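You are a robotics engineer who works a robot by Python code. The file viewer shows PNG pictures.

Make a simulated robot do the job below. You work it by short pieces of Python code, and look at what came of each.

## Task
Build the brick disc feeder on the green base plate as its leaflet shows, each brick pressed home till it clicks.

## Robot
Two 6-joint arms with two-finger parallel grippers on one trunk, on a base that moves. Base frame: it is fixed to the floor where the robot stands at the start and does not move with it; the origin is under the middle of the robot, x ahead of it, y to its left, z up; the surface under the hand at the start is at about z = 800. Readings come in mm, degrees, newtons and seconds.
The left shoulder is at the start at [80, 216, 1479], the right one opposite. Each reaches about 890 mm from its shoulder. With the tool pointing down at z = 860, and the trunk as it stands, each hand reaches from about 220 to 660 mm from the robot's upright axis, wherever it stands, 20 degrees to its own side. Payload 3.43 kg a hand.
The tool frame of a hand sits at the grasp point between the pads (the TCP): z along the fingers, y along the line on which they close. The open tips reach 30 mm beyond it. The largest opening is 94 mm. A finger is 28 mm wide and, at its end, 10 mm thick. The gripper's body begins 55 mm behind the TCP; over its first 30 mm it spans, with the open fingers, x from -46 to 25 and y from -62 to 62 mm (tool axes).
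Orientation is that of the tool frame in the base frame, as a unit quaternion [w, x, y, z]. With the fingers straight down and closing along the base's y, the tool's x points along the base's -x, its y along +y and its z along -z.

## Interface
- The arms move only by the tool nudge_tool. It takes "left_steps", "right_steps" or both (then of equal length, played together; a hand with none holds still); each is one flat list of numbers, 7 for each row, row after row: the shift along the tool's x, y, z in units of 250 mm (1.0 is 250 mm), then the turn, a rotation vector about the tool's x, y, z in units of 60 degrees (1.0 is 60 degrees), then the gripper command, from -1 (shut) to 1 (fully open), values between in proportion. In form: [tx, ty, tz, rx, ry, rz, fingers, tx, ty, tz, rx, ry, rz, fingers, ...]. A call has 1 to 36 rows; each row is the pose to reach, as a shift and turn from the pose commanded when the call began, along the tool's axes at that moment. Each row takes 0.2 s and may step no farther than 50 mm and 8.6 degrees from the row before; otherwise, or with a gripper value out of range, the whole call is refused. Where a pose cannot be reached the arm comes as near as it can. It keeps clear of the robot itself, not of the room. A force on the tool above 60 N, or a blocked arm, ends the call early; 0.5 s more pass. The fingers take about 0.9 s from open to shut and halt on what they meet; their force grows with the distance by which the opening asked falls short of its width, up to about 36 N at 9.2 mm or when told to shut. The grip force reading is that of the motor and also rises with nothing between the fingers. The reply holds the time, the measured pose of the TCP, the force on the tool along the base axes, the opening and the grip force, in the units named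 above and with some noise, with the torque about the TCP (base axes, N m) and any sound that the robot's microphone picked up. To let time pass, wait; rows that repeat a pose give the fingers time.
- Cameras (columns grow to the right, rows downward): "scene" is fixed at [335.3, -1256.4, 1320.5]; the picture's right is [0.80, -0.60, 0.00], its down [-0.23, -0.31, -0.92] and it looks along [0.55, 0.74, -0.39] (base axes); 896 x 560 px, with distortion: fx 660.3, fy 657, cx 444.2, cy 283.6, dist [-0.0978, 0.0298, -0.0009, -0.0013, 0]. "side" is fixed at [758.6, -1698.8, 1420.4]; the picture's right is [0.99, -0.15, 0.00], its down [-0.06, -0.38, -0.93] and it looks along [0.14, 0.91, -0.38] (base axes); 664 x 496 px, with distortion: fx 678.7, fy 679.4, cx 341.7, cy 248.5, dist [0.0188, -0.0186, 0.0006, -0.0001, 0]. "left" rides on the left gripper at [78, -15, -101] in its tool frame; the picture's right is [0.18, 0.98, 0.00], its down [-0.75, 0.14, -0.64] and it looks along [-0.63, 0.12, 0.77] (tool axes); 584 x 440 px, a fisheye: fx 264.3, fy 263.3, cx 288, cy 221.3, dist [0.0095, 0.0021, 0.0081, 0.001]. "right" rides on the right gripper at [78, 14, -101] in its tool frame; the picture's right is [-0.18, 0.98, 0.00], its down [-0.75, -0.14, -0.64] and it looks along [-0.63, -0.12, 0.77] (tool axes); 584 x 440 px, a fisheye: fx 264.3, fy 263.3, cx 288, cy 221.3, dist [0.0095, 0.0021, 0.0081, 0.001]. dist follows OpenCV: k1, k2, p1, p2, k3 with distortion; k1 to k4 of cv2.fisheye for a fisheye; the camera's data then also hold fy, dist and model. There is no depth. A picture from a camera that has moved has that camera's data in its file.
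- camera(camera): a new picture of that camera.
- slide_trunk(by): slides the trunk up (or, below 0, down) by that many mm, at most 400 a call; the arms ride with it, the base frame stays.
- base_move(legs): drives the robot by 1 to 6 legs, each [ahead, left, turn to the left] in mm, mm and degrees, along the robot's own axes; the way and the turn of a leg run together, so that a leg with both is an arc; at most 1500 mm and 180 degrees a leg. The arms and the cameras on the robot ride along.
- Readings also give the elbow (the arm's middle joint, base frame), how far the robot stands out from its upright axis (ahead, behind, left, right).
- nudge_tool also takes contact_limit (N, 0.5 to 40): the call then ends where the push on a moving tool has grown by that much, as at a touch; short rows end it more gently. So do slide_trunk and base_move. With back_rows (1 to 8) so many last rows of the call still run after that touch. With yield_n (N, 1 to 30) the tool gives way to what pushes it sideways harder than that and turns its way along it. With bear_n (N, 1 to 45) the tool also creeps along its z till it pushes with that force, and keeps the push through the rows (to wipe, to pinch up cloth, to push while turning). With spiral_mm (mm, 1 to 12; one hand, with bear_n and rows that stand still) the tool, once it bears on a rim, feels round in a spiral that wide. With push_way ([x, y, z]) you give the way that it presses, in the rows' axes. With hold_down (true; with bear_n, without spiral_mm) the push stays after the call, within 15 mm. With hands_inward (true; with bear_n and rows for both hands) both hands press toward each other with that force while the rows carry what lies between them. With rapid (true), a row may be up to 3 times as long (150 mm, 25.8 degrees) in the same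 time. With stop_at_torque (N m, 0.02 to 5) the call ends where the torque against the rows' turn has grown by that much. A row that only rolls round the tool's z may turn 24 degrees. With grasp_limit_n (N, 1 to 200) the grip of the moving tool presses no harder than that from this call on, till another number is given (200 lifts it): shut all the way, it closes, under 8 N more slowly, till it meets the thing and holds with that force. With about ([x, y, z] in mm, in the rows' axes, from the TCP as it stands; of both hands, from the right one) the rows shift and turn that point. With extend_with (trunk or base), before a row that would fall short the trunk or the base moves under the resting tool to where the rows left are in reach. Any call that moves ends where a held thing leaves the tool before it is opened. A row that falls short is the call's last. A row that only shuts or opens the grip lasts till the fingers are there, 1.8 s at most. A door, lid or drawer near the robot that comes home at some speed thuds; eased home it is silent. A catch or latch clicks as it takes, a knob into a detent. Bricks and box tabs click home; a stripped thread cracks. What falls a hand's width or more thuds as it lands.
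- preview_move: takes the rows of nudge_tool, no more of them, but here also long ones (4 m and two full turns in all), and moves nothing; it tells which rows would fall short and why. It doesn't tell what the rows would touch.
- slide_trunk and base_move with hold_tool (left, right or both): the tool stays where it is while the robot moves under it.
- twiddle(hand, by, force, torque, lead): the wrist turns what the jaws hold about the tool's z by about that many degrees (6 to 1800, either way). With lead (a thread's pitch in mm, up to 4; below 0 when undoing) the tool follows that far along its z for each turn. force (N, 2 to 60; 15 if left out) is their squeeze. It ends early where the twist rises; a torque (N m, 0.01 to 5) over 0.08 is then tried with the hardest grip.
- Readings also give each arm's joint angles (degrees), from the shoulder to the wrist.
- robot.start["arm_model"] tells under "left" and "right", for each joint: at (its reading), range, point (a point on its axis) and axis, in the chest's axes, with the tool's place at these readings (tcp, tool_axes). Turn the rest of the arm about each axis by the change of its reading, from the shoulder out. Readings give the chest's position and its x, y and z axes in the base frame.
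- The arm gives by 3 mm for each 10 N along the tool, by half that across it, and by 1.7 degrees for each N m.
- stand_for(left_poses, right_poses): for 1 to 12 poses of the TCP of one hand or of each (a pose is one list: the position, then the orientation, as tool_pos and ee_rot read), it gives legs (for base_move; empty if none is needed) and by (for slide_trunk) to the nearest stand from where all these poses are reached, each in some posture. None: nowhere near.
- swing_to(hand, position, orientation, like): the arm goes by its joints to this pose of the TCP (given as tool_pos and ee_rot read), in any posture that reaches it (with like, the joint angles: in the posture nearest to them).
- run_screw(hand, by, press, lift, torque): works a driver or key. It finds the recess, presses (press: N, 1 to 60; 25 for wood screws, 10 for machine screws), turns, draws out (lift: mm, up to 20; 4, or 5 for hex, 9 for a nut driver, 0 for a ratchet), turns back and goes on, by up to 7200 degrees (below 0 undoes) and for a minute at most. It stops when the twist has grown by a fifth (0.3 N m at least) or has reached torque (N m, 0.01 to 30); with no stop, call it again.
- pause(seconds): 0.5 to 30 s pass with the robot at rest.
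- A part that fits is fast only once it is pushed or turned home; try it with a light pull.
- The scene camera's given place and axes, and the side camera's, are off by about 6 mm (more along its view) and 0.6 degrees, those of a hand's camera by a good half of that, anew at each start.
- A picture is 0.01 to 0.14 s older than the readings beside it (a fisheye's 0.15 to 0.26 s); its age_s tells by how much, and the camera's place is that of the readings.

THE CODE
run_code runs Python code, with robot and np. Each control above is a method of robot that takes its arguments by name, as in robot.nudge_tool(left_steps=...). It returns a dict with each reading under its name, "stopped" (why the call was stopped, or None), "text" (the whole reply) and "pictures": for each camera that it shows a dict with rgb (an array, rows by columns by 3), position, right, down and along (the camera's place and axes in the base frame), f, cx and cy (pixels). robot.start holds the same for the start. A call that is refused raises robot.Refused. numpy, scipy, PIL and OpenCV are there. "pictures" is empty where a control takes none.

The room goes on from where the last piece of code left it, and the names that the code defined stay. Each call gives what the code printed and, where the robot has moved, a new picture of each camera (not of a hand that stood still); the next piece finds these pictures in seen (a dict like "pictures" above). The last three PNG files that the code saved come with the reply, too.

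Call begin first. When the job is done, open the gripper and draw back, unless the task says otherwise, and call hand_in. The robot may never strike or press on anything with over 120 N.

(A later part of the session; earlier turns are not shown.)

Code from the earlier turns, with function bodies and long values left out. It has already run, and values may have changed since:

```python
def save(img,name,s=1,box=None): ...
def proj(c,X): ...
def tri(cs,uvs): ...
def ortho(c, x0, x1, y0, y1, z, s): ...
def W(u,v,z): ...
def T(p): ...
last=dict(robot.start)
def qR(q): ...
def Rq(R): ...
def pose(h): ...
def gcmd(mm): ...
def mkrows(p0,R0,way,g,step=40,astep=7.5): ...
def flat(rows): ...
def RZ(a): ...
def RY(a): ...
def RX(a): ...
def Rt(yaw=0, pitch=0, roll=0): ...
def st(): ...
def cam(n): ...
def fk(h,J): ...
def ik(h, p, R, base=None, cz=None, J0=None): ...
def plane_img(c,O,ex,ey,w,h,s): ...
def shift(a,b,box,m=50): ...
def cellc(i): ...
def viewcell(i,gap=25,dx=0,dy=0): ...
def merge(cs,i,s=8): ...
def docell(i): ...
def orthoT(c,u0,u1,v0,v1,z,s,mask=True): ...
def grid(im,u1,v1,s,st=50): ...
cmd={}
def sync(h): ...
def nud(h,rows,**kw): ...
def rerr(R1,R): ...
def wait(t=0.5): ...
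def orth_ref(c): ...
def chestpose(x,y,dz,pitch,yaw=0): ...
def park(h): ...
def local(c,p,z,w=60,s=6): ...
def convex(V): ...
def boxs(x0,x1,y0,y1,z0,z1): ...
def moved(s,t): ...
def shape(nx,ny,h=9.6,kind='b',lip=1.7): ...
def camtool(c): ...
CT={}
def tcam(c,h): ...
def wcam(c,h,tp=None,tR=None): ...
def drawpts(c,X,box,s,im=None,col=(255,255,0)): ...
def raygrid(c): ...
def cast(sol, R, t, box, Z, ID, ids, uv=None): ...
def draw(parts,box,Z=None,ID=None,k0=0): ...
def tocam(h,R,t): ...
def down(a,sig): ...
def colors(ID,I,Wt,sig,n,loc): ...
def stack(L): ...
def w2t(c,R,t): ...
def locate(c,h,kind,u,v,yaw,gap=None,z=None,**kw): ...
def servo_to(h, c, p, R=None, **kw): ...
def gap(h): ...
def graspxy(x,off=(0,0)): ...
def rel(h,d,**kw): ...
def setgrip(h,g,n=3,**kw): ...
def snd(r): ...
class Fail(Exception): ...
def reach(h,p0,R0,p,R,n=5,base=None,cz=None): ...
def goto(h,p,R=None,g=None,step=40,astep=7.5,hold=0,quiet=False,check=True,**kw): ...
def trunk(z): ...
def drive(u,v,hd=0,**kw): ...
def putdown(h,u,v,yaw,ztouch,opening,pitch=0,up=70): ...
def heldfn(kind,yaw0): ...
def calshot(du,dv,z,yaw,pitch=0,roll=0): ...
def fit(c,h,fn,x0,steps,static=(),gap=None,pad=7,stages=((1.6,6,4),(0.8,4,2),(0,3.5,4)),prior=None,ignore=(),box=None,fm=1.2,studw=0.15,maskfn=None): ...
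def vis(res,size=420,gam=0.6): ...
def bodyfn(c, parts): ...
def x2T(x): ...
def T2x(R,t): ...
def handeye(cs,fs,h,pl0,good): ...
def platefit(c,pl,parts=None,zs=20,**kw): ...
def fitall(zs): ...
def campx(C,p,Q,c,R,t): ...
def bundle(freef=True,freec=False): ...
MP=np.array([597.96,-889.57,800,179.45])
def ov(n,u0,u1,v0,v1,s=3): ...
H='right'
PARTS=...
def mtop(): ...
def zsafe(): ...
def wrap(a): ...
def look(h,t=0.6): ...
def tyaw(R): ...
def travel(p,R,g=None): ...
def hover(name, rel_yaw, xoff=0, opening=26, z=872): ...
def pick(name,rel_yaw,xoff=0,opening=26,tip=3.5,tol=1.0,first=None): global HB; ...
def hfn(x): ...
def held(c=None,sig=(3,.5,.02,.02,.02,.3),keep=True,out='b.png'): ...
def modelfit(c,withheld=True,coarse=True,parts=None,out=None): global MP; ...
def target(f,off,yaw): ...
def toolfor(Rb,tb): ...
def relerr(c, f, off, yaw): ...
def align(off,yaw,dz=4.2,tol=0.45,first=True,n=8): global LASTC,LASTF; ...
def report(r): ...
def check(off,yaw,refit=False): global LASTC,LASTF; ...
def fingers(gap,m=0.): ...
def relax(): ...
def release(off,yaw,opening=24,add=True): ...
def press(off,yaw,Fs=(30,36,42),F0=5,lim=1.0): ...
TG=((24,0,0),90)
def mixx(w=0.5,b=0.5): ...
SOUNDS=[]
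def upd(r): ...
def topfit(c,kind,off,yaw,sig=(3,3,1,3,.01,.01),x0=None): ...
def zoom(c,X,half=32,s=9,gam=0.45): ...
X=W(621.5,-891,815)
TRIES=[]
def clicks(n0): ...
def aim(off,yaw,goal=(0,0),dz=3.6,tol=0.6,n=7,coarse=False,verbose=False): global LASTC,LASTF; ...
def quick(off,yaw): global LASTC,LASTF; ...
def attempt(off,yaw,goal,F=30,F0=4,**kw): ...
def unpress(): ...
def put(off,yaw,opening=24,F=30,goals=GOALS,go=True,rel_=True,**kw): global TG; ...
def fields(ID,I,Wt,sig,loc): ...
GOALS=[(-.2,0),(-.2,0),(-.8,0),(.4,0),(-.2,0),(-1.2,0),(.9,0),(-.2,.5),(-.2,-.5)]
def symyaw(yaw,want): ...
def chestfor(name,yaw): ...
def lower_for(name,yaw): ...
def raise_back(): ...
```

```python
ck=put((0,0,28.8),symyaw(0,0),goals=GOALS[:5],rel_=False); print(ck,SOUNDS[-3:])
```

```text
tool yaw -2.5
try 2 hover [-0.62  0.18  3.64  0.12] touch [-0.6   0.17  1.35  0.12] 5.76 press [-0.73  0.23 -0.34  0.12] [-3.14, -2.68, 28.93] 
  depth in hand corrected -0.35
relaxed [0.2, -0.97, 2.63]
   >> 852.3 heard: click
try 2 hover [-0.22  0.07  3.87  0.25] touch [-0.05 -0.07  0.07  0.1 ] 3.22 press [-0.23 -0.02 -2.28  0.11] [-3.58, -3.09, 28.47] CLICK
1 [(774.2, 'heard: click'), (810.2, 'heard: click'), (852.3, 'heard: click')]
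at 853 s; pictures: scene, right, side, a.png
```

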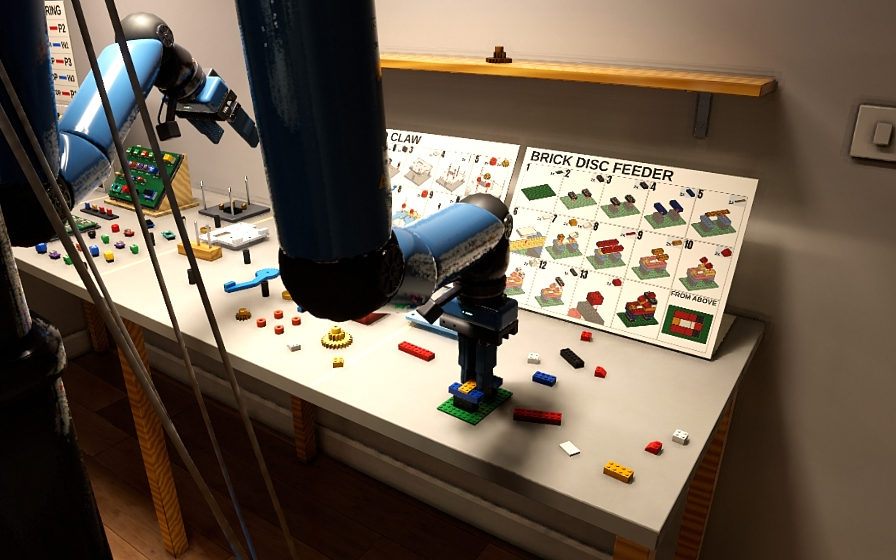

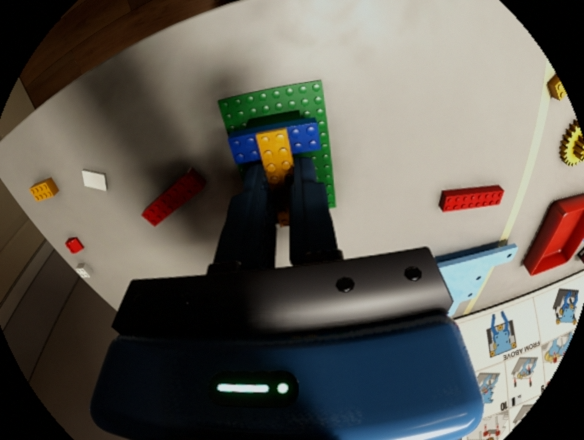

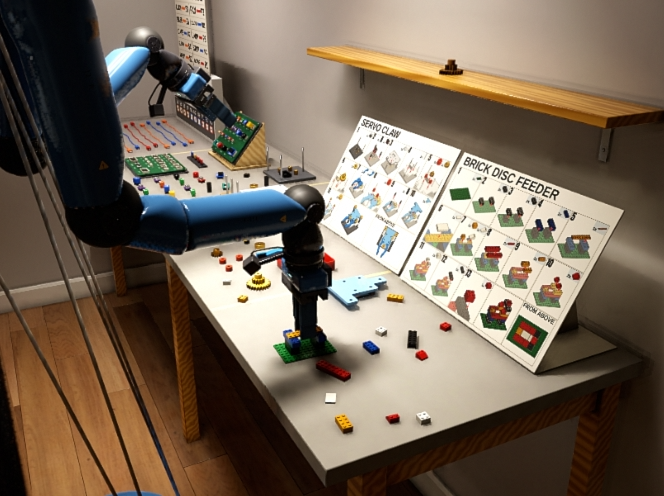

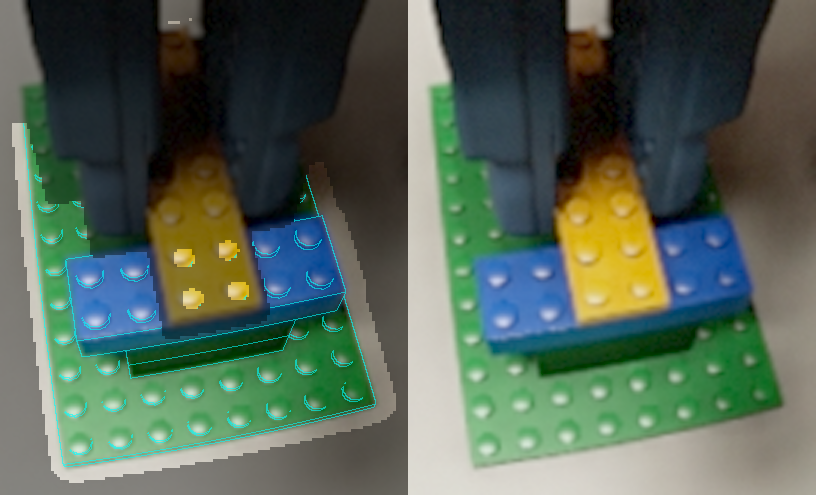

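```python
release(*TG)
def sideview(yaw,pitch=50,z=None,dist=25):
    zc=800+mtop()-8
    R=Rt(yaw,pitch); ctr=W(MP[0],MP[1],zc)
    p=ctr-R[:,0]*55-R[:,2]*(30+dist)
    zs=max(zsafe(),p[2]); travel(np.array([ctr[0],ctr[1],zs]),Rt(yaw,0),g=1); goto(H,np.array([p[0],p[1],zs]),R); goto(H,p,R,step=20)
    c=look(H); goto(H,np.array([p[0],p[1],zs]),R,step=20); goto(H,np.array([ctr[0],ctr[1],zs]),Rt(yaw,0)); return c
R=Rt(-90,50); p=W(MP[0],MP[1],828)-R[:,0]*55-R[:,2]*55; print(T(p),T(p+R@CT[H][0]),ik(H,p,R))
c=sideview(-90); f=modelfit(c,withheld=False); print(f['x'],f['rms']); save(vis(f,650,.6),'a.png')
```

```text
relaxed [0.09, -0.05, 0.2]
model [ 601.92 -889.77  799.13  177.72    0.01    0.01] rms 10.2
[ 601.92 -882.99  905.49] [ 618.62 -753.89  913.82] (array([ -34.88,   10.34,    0.  ,   68.03,  -41.56, -106.87,  121.97]), 0.0, array([ 350.3 , -895.86, 1137.54]))
[ 600.44 -890.31  800.43  177.92    0.03    0.01] 20.872392654418945
at 869 s; pictures: scene, right, side, c.png, a.png
```

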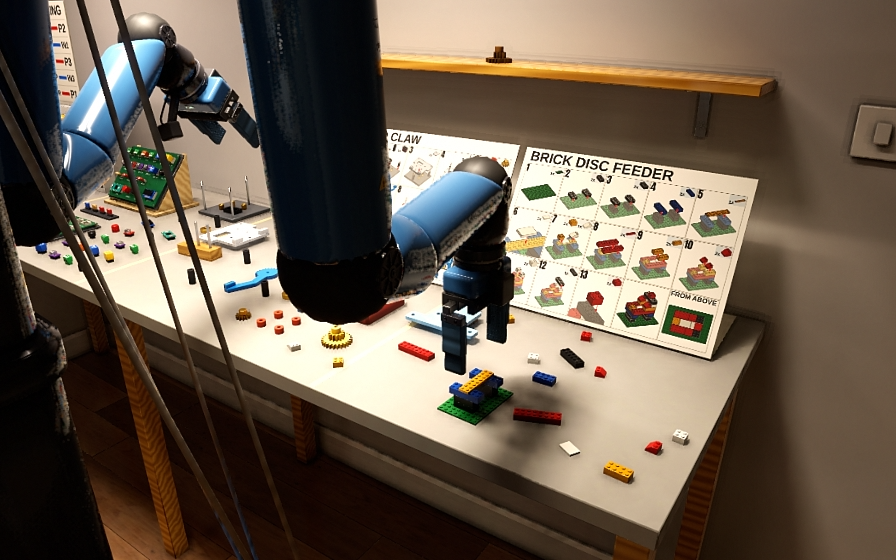

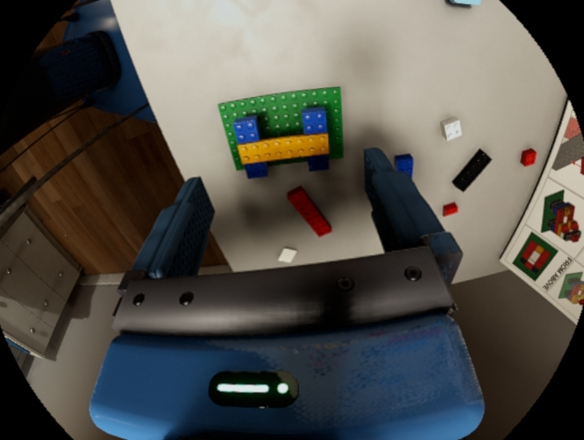

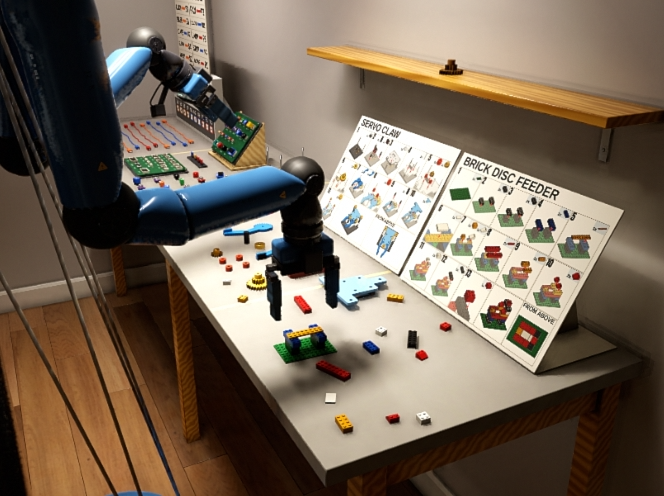

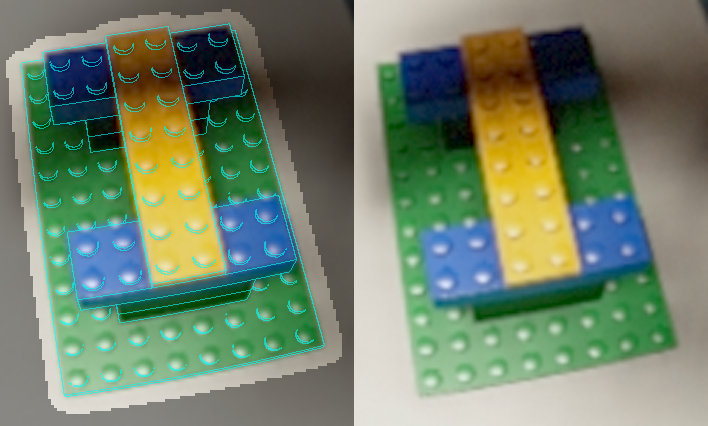

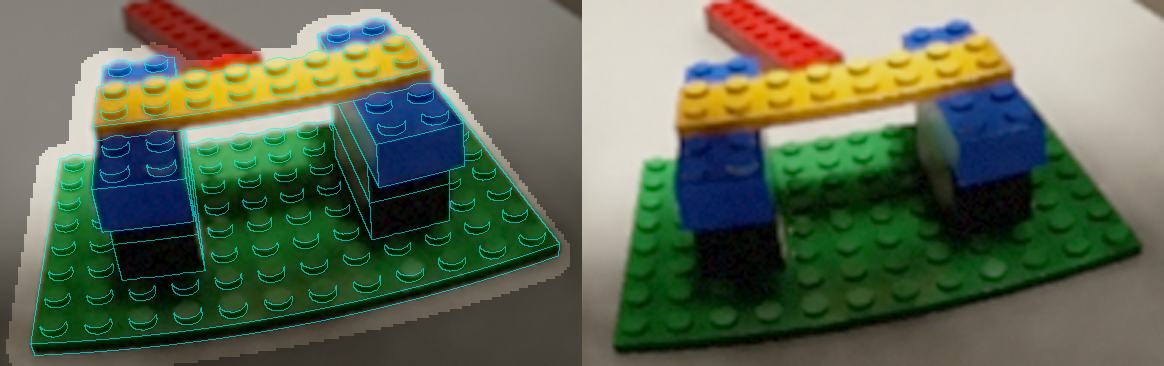

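```python
f=pick('tile',0,tip=0,tol=0.9); mixx(b=0); print(HB)
```

```text
hover tile [  575.96 -1044.45    60.73] moved [ 0.96  1.55 -1.27] rms 8.2 [215.  216.  207.5]
aligned 2 [ 0.22  1.04 -0.  ] rms 5.5
before closing [ 2.27  0.82 29.99] dyaw -0.3 rms 5.6
gap 15.0 36.2 [0.0, 0.5, 0.3] []
held [ 1.32  0.08 30.   -0.    0.    0.26] sd [0.03 0.14 0.02] rms 20.7 gap 15.0
{'name': 'tile', 'kind': 't23', 'ry': 0, 'x': array([ 1.8 ,  0.08, 30.  , -0.  ,  0.  ,  0.26]), 'pre': array([ 2.27,  0.82, 29.99])}
at 885 s; pictures: scene, right, side, a.png, b.png
```

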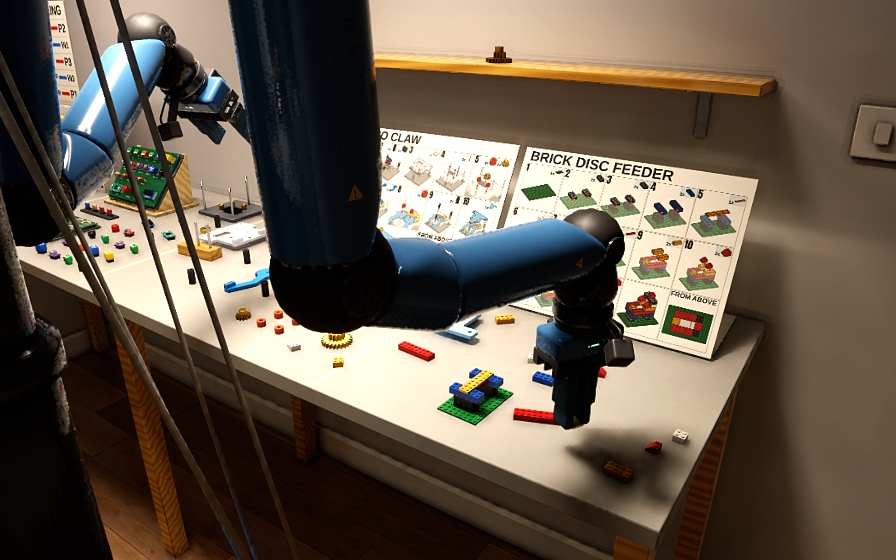

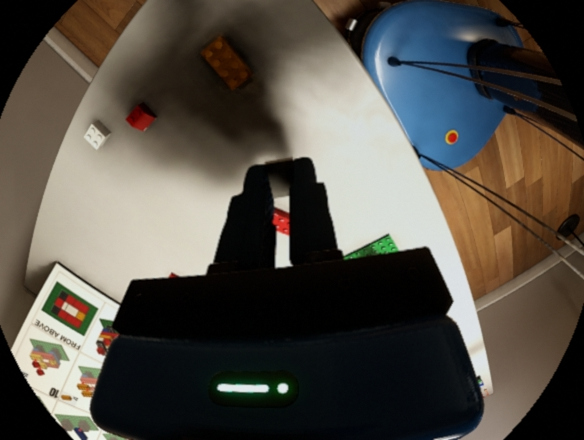

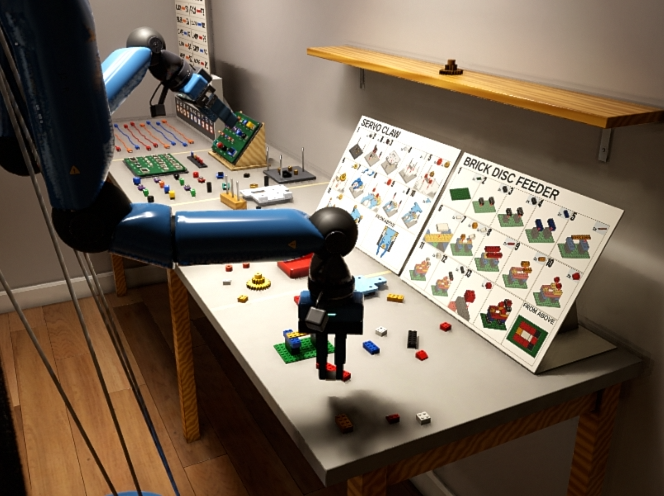

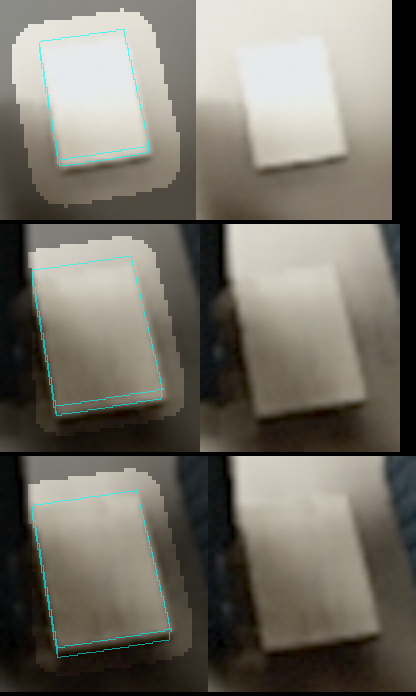

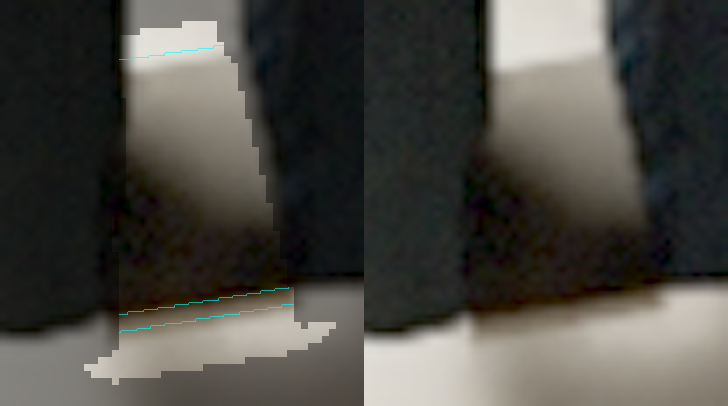

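```python
HB['x'][:2]=2.25,-0.1
G0=[(0,0),(0,0),(-.6,0),(.6,0),(0,0)]
ck=put((-4,0,32),symyaw(0,0),goals=G0[:1],F=21,rel_=False,tol=0.45,n=10); print(ck,SOUNDS[-2:])
save(zoom(LASTC,LASTC['tp']+LASTC['tR']@[8,0,30],45,7,.6),'b.png')
```

```text
tool yaw -2.2
   >> 901.0 heard: click
try 6 hover [-0.13  0.41  4.68  0.3 ] touch [-0.05  0.02  0.96  0.18] 4.96 press [ 0.03  0.02 -0.16  0.13] [-2.34, -2.14, 21.61] CLICK
1 [(852.3, 'heard: click'), (901.0, 'heard: click')]
at 902 s; pictures: scene, right, side, a.png, b.png
```

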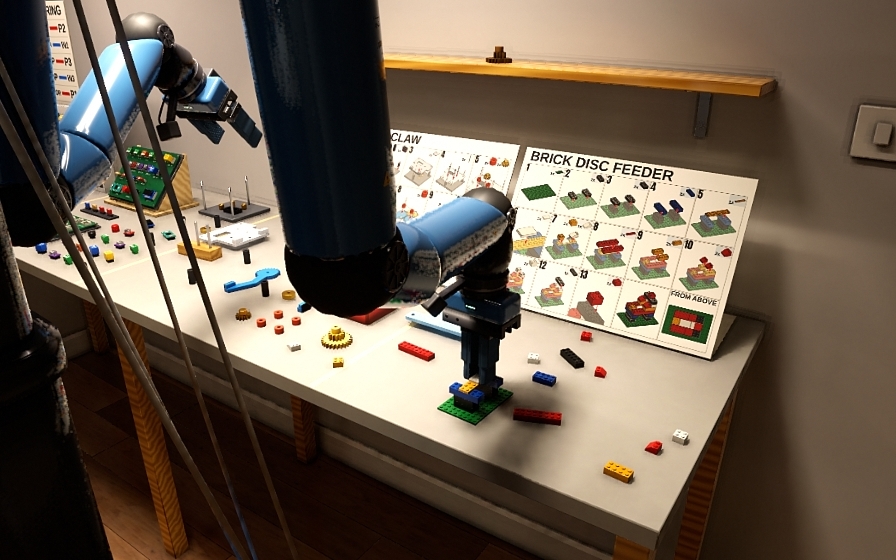

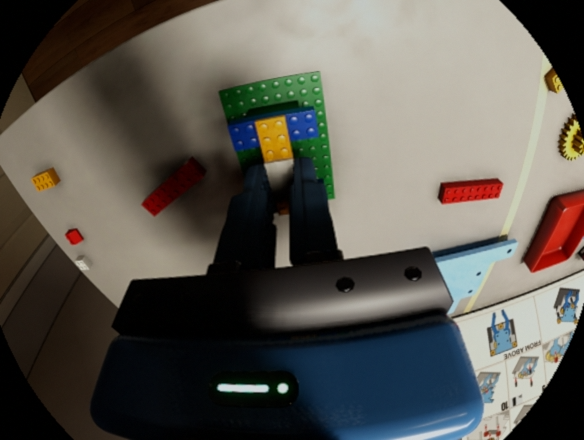

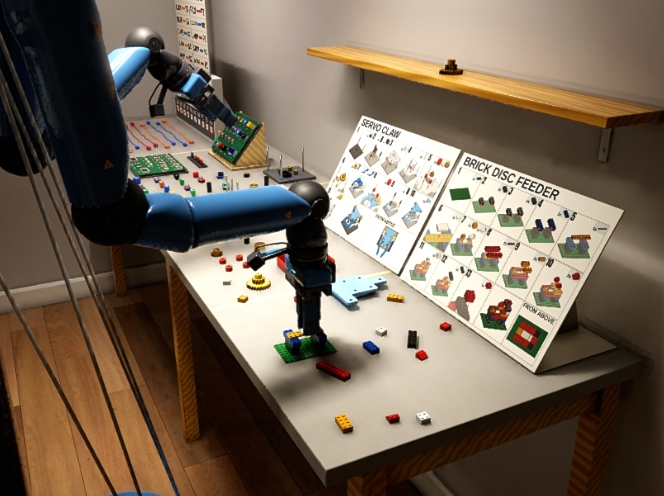

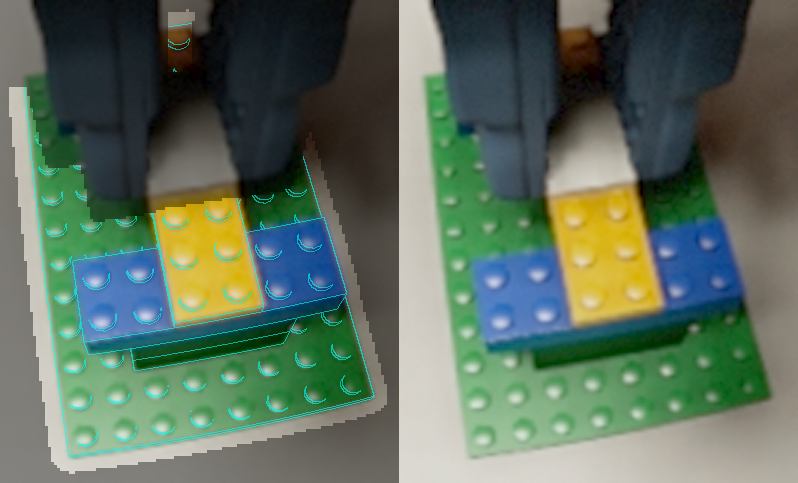

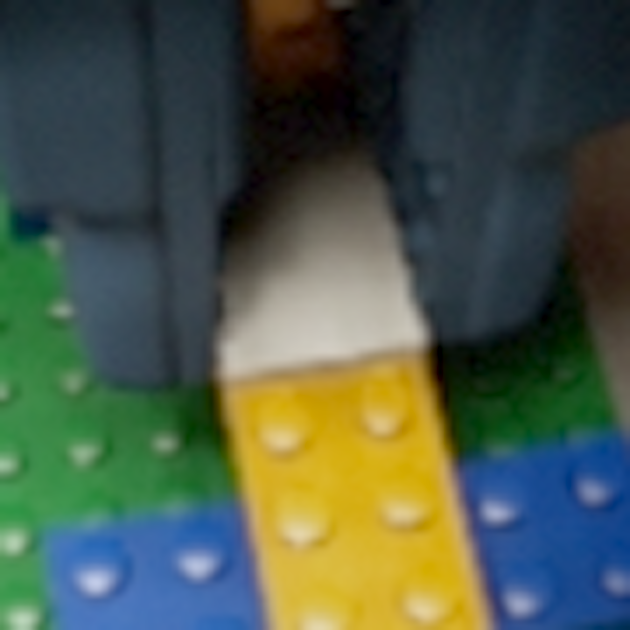

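```python
release(*TG)
def put(off,yaw,opening=24,F=30,goals=GOALS,go=True,rel_=True,clear=0,away=None,lift=3,**kw):
    global TG; TG=(off,yaw)
    if go:
        HB['x'][5]=-0.15
        p,R=toolfor(*target(dict(x=[MP[0],MP[1],800,MP[3],0,0]),off,yaw)); print('tool yaw',round(tyaw(R),1))
        a=np.zeros(2) if away is None else np.array(away,float)
        travel(p+[0,0,18+max(0,clear-4)]+R[:,:2]@a*2,R)
        if away is not None:
            print('above',aim(off,yaw,2.0*a,dz=clear+3,tol=0.9,coarse=True)); print('beside',aim(off,yaw,2.0*a,dz=4,tol=1.3))
    for k,goal in enumerate(goals):
        ck=attempt(off,yaw,np.array(goal),F=F,coarse=(k==0 and go),**kw)
        if ck: break
        e1=TRIES[-1][2]
        if TRIES[-1][3] is None and e1[2]>4.2: relax(); save(vis(LASTF,560,.55),'a.png'); raise Fail('stands high')
        dzb=e1[2]-1.7
        if abs(dzb)>0.15 and abs(dzb)<0.9:
            HB['x'][2]+=dzb; HB['x'][0]-=dzb*(76.6-HB['x'][0])/(HB['x'][2]+99); print('  depth in hand corrected',round(dzb,2))
        e2=TRIES[-1][3]
        if e2 is not None and e1[2]-e2[2]>0.35: HB['x'][2]-=e1[2]-e2[2]; print('  slipped',round(e1[2]-e2[2],2))
        relax(); rel(H,(0,0,lift),step=1.5)
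    save(vis(LASTF,500,.55),'a.png')
    if ck and rel_: release(off,yaw,opening)
    return ck
f=pick('y22',-90,xoff=6.5,tip=3.8); print(HB)
```

```text
relaxed [0.04, -0.18, 0.01]
model [ 601.69 -890.74  799.36  177.86    0.02    0.01] rms 11.8
hover y22 [ 565.56 -662.09   40.39] moved [-0.44 -1.09 -4.61] rms 8.8 [187. 131.  19.]
aligned 2 [ 0.4  -0.18  0.97] rms 8.7
before closing [ 7.23  0.65 33.16] dyaw -0.0 rms 9.1
gap 14.3 35.9 [0.7, -0.8, -0.1] []
held [ 7.15  0.21 33.16  0.   -0.   -0.03] sd [0.06 0.14 0.02] rms 7.6 gap 14.3
{'name': 'y22', 'kind': '22', 'ry': 90, 'x': array([ 7.15,  0.21, 33.16,  0.  , -0.  , -0.03]), 'pre': array([ 7.23,  0.65, 33.16])}
at 919 s; pictures: scene, right, side, c.png, a.png, b.png
```

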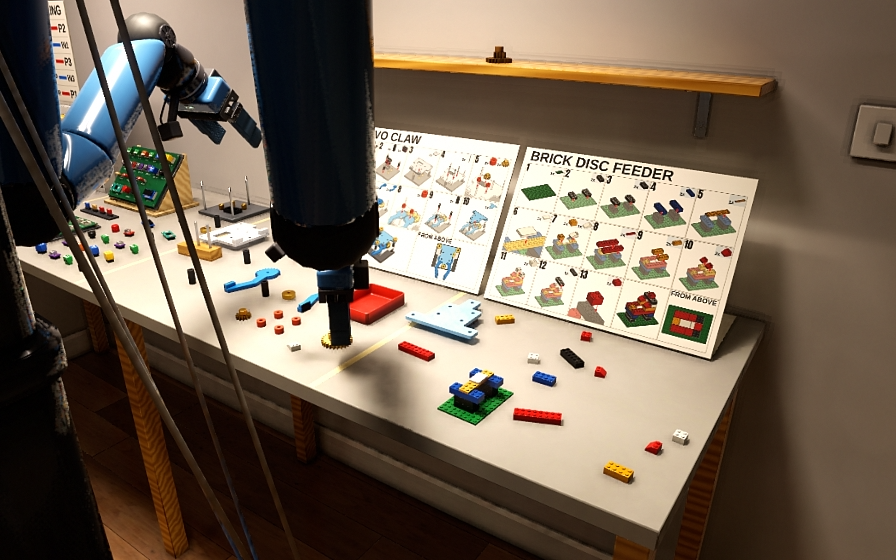

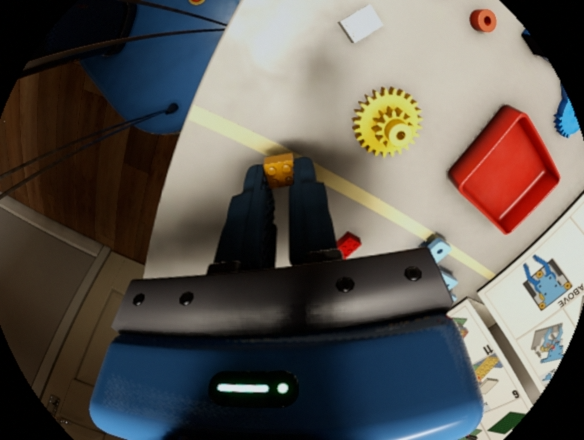

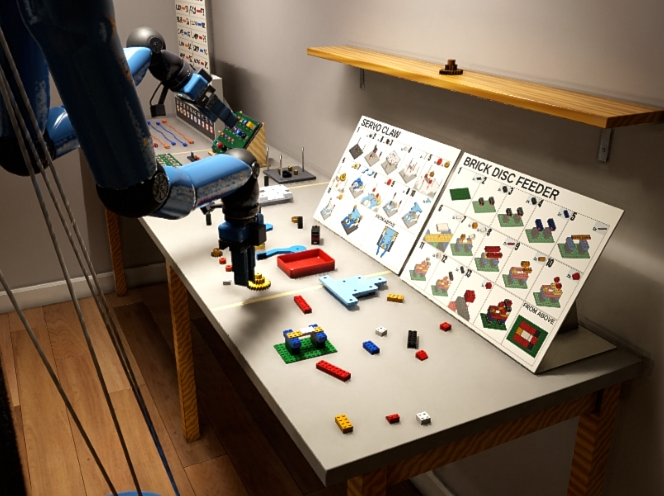

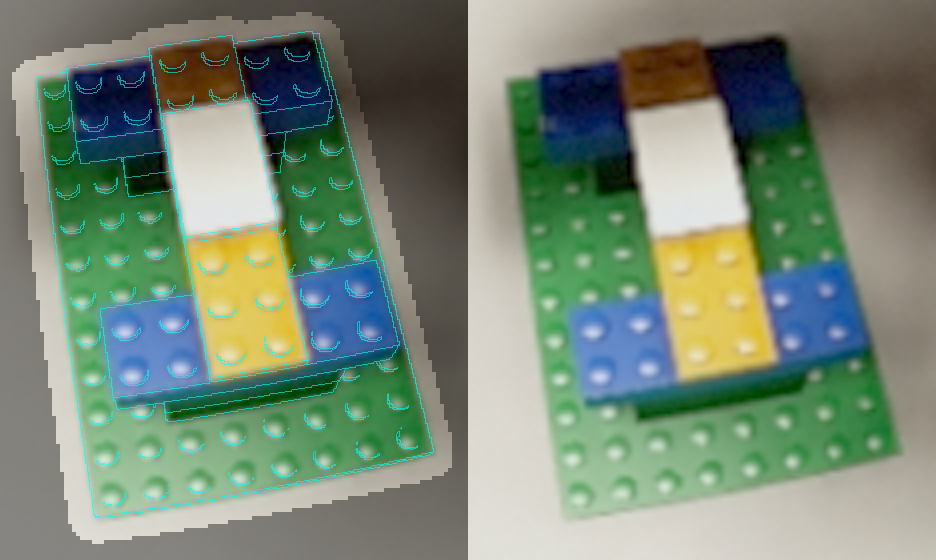

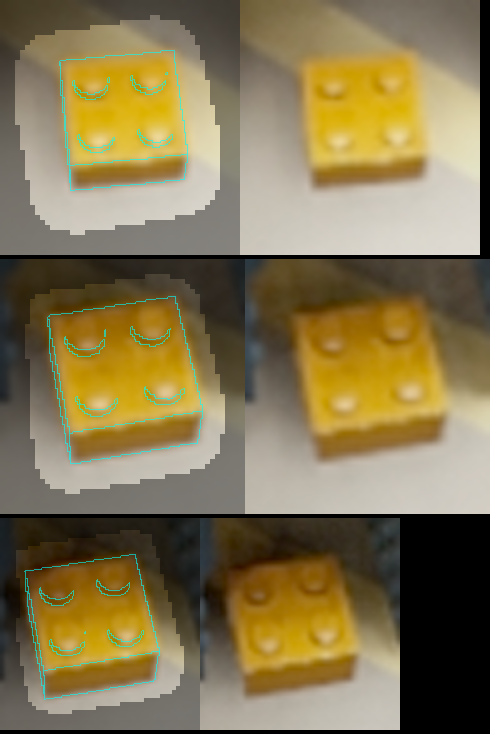

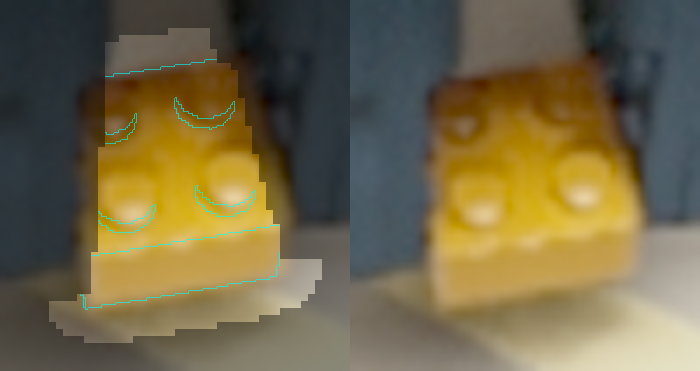

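```python
def mixx(w=0.5,b=0.):
    HB['x'][0]=w*HB['x'][0]+(1-w)*HB['pre'][0]-b; HB['x'][1]=-0.12
mixx()
ck=put((-24,0,32),symyaw(0,0),goals=[(-.3,0),(-.3,0),(-.7,0),(0.1,0),(-.3,0),(-1,0)],F=19,dz=4.6,tol=0.5,n=9); print(ck)
```

```text
tool yaw -2.3
   >> 936.7 heard: click
try 8 hover [ 0.08 -0.07  4.57  0.1 ] touch [-0.09  0.07  1.02 -0.04] 4.21 press [-0.1   0.11 -0.33 -0.03] [-1.89, -2.55, 17.01] CLICK
relaxed [-0.36, -0.07, 0.97]
model [ 601.02 -890.89  800.26  178.09    0.02    0.01] rms 11.7
1
at 944 s; pictures: scene, right, side, a.png, c.png
```

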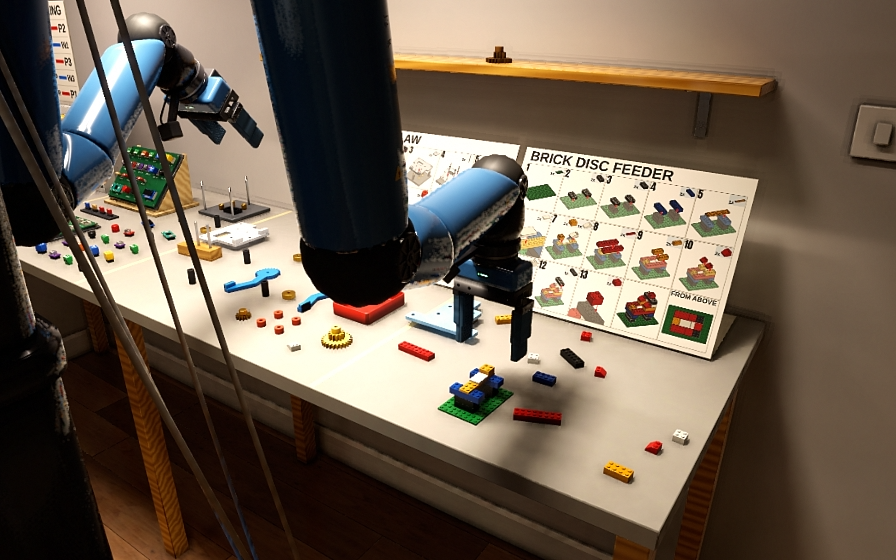

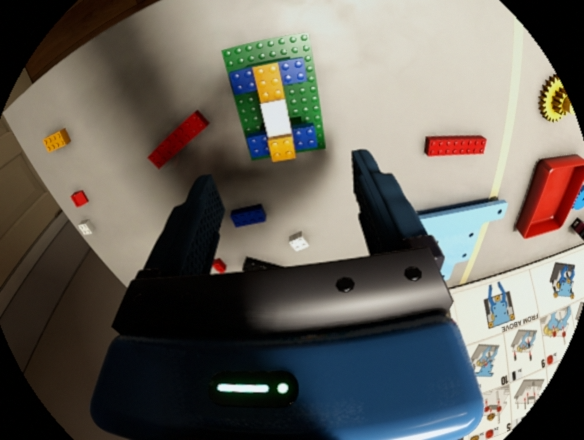

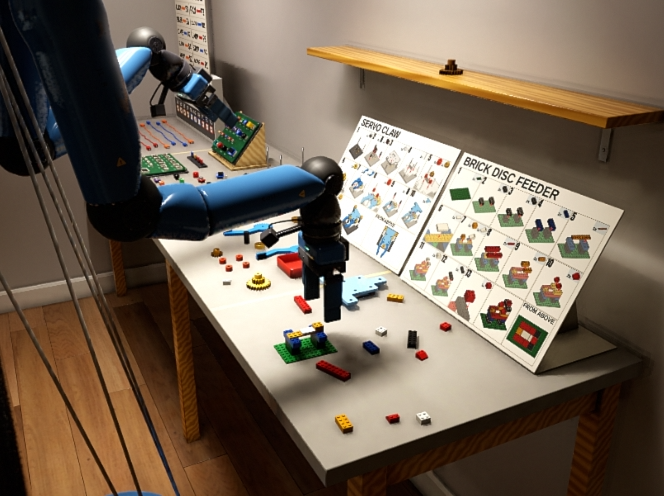

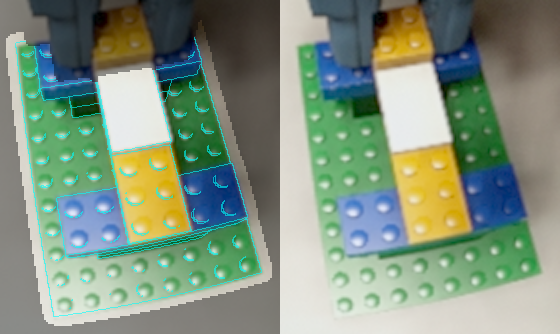

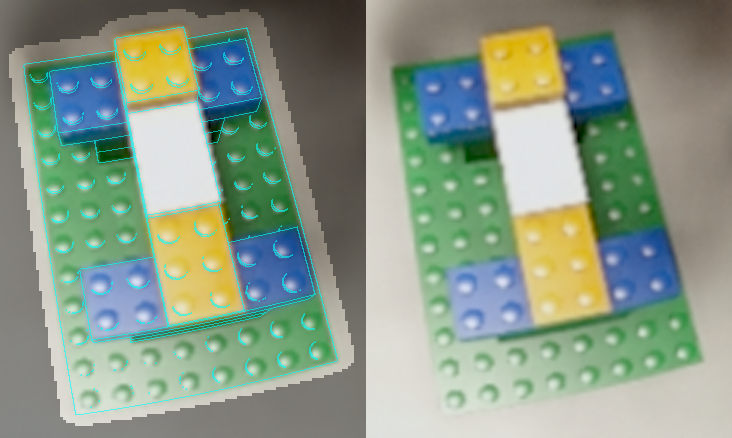

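```python
travel(W(562,-572,zsafe()),Rt(-25,0),g=1); goto(H,W(562,-566,868)); c1=look(H)
goto(H,W(570,-566,885),Rt(-25,35)); c2=look(H)
goto(H,W(562,-566,880),Rt(-25,0))
X=W(562,-566,804)
save(np.hstack([zoom(c1,X,36,8,1.2),zoom(c2,X,36,8,1.2)]),'a.png')
for y in (65,245):
    f1=locate(c1,H,'s23',562,-566,y,94); f2=locate(c2,H,'s23',562,-566,y,94); print(y,f1['x'],f1['rms'],f2['x'],f2['rms']); save(stack([vis(f1,260,1),vis(f2,260,1)]),'b.png' if y==65 else 'c.png')
```

```text
Traceback (most recent call last):
  File "code78", line 3, in <module>
    goto(H,W(570,-566,885),Rt(-25,35)); c2=look(H)
    ~~~~^^^^^^^^^^^^^^^^^^^^^^^^^^^^^^
  File "code27", line 25, in goto
    if e>10 or a>3: raise Fail(f'goto off {h} {e:.1f} {a:.1f} {snd(r)}')
                    ^^^^^^^^^^^^^^^^^^^^^^^^^^^^^^^^^^^^^^^^^^^^^^^^^^^^
Fail: goto off right 13.0 25.7 []
at 948 s; pictures: scene, right, side
```

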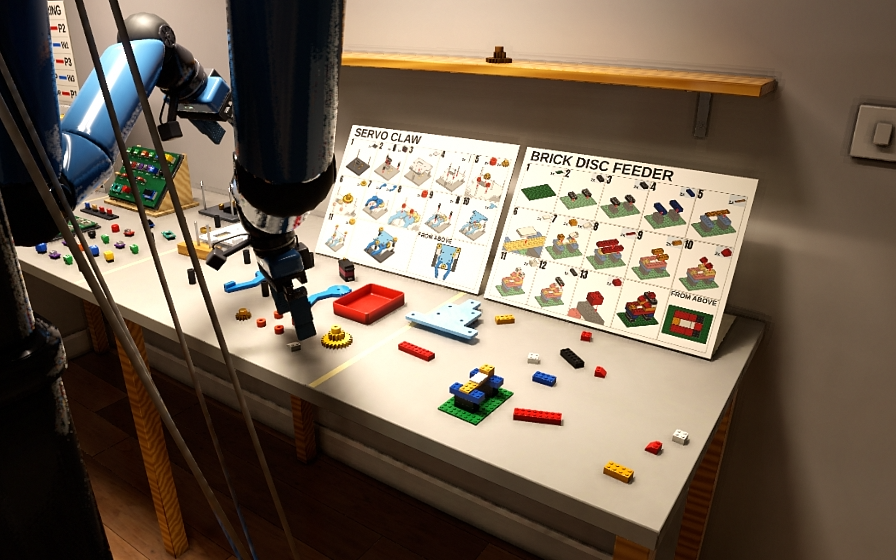

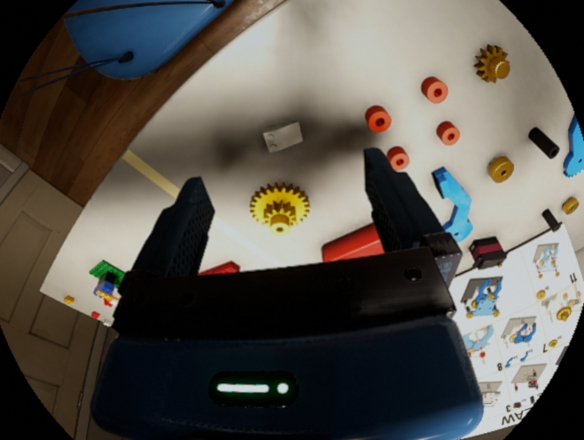

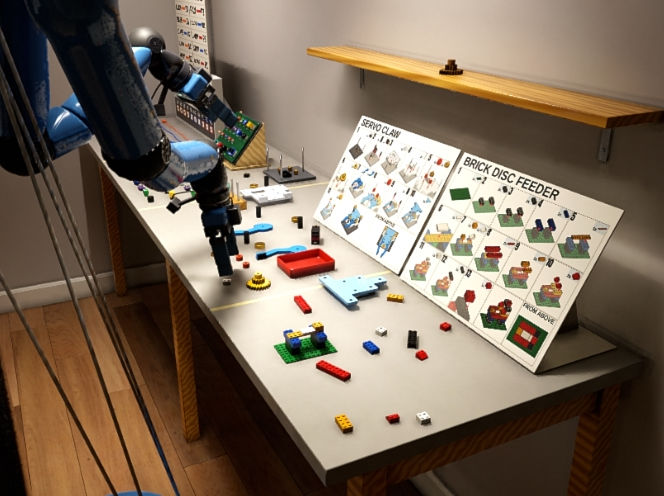

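```python
st(); c2=look(H); sync(H)
goto(H,W(562,-570,880),Rt(-10,0))
X=W(562,-566,804)
save(np.hstack([zoom(c1,X,30,8,.8),zoom(c2,X,30,8,.8)]),'a.png')
f1=locate(c1,H,'s23',562,-566,245,94); f2=locate(c2,H,'s23',562,-566,245,94); print(f1['x'],f1['rms'],f2['x'],f2['rms']); save(np.hstack([vis(f1,260,.8)[:200],vis(f2,260,.8)[:200]]),'b.png')
print(robot.preview_move(right_steps=flat(mkrows(*cmd[H],[(W(562,-566,850),Rt(65))],1)))['text'])
```

```text
base uv [ 187.08 -736.91] hd -0.6 chest z 1487.4 out [458.0, 402.0, 396.0, 364.0]
left [ 613.85 -399.03 1131.7 ] ypr [ 10.05 -44.64   0.13] gap 70.6 gf 0.1 F [0.7, -0.5, 0.6] J [26.9, -15.4, 0.0, 140.0, 11.1, -81.1, -13.2]
right [ 566.53 -566.33  872.5 ] ypr [-25.22  -9.3    0.22] gap 94.0 gf 0.0 F [0.5, 0.1, 0.4] J [-57.0, 23.0, 0.0, 56.8, -9.3, -78.4, 83.1]
[ 565.26 -563.97  245.34] 9.269939422607422 [ 564.26 -563.57  245.12] 5.878359317779541
every row is in reach
at 950 s; pictures: scene, right, side, a.png, b.png
```

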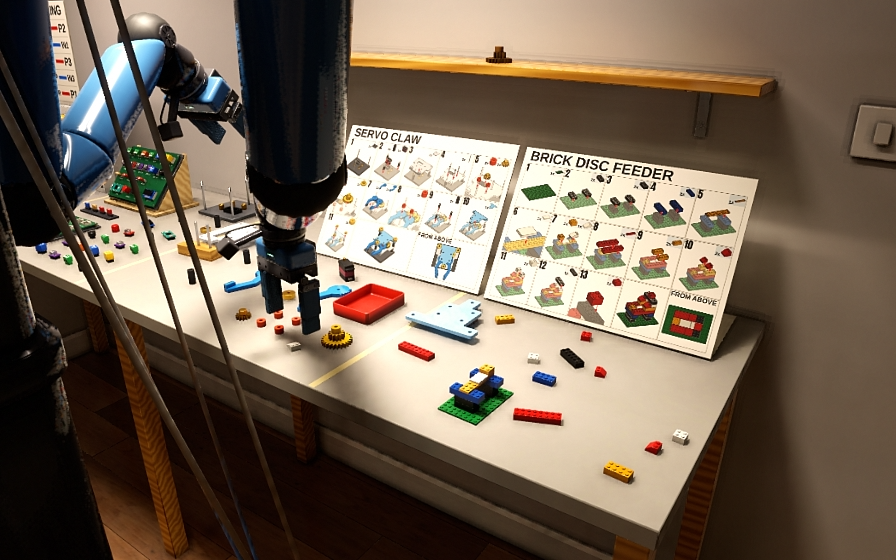

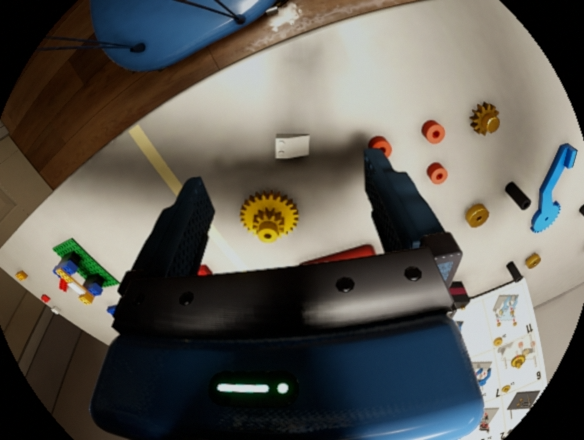

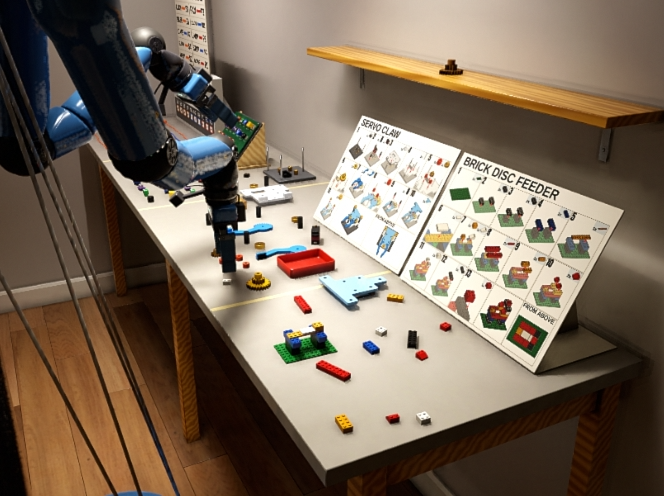

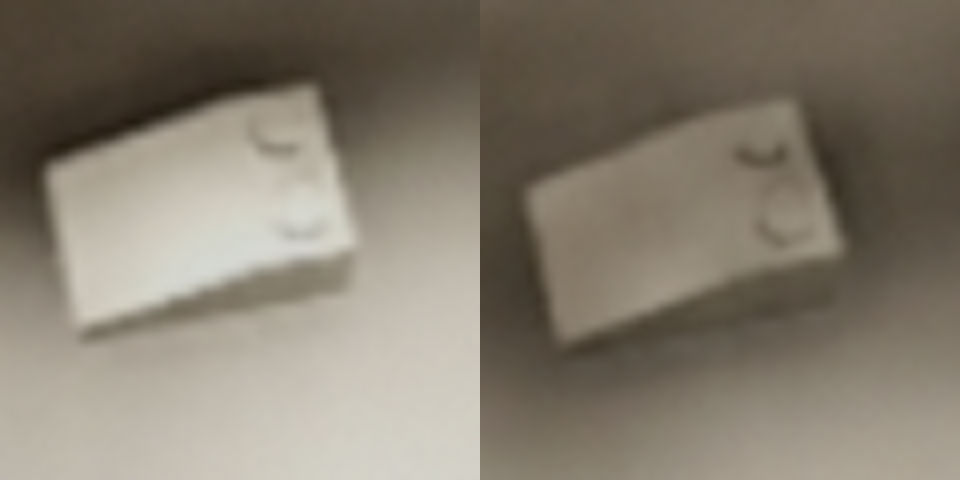

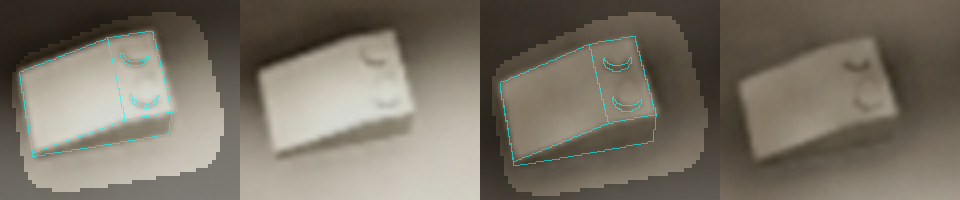

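```python
PARTS['wslope']=('s23',564.7,-563.8,245.2)
f=pick('wslope',180,xoff=-3.2,tip=2.3); print(HB)
```

```text
hover wslope [ 564.68 -563.7   247.23] moved [-0.02  0.1   2.03] rms 9.6 [96. 88. 74.]
aligned 1 [-0.24 -0.71  0.2 ] rms 7.3
before closing [-2.64 -0.27 31.44] dyaw 0.5 rms 13.5
gap 14.5 35.9 [0.1, -1.2, -0.7] []
held [-2.59 -0.17 31.43  0.   -0.01 -0.61] sd [0.05 0.4  0.02] rms 12.7 gap 14.5
{'name': 'wslope', 'kind': 's23', 'ry': -180, 'x': array([-2.59, -0.17, 31.43,  0.  , -0.01, -0.61]), 'pre': array([-2.64, -0.27, 31.44])}
at 962 s; pictures: scene, right, side, a.png, b.png
```

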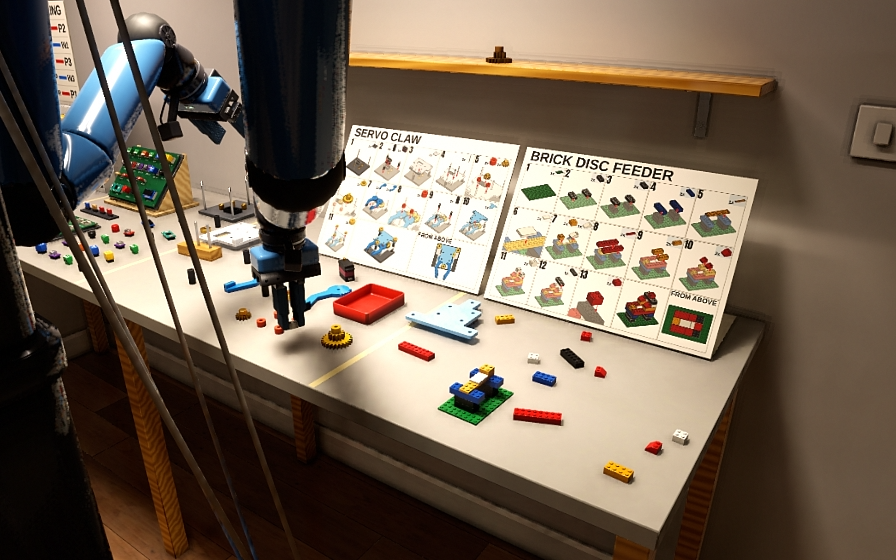

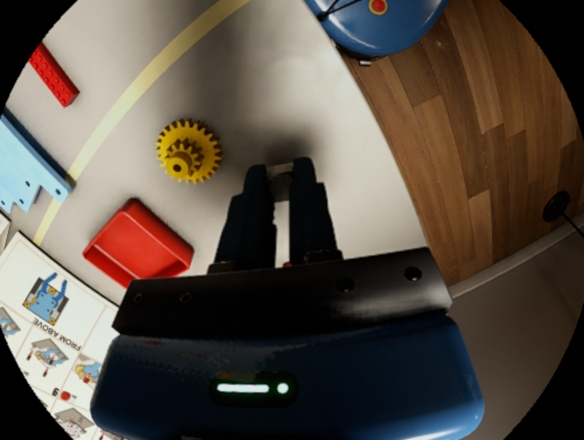

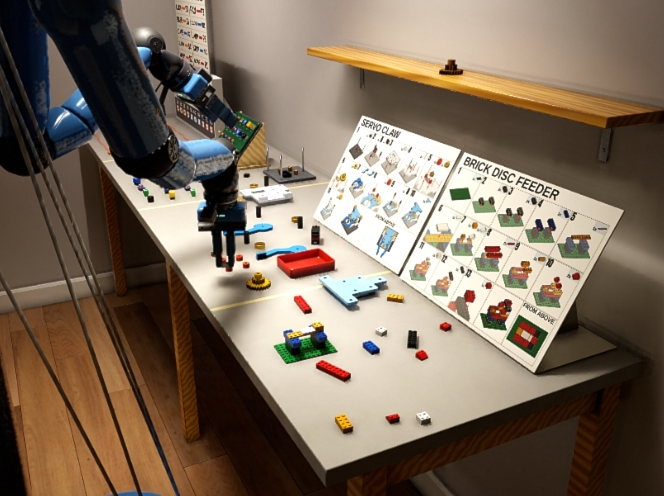

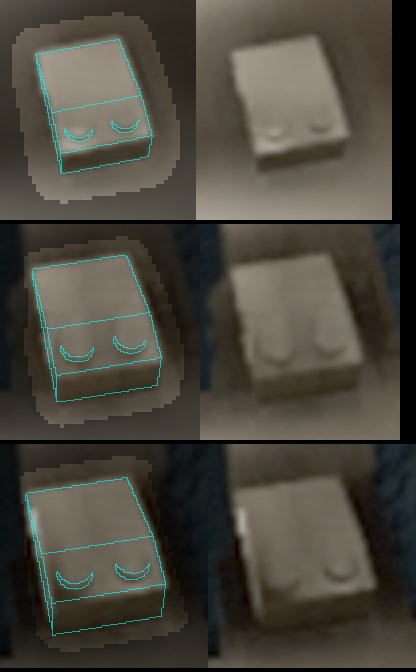

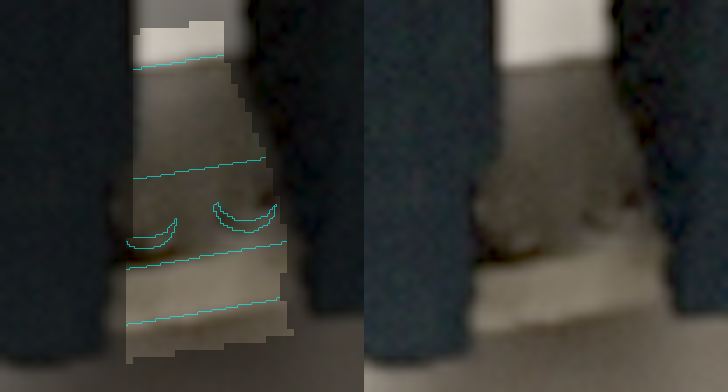

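```python
mixx()
ck=put((20,0,32),0,goals=[(.1,0),(.1,0),(.6,0),(-.3,0),(.1,0),(.9,0)],F=23,dz=4.6,tol=0.5,n=9); print(ck)
```

```text
tool yaw -2.1
try 6 hover [-0.31 -0.11  5.05 -0.11] touch [-0.32 -0.06  2.04 -0.26] 5.83 press [-0.32 -0.02  1.63 -0.29] [-2.12, -2.17, 22.08] 
  depth in hand corrected 0.34
  slipped 0.41
relaxed [-0.19, -0.37, 0.68]
try 1 hover [-0.34 -0.06  2.68 -0.31] touch [-0.44 -0.03  1.84 -0.25] 3.13 press [-0.48 -0.09  1.13 -0.21] [-2.18, -1.72, 22.26] 
  slipped 0.71
relaxed [-0.13, -0.27, 1.71]
try 8 hover [ 1.09 -0.59  7.52 -0.28] touch [-0.47 -0.03  1.83 -0.18] 3.59 press [-0.37  0.05  1.89 -0.24] [-2.62, -3.52, 23.3] 
relaxed [-0.27, 0.03, 0.45]
   >> 1018.0 heard: click
try 0 hover [-0.41 -0.04  2.02 -0.16] touch [-0.47 -0.02  1.58 -0.15] 3.54 press [-0.51 -0.03  1.57 -0.17] [-2.77, -2.86, 22.9] CLICK
relaxed [-0.13, 0.26, 2.55]
model [ 596.05 -887.64  799.37  179.84    0.01    0.01] rms 9.5
1
at 1025 s; pictures: scene, right, side, a.png, c.png
```

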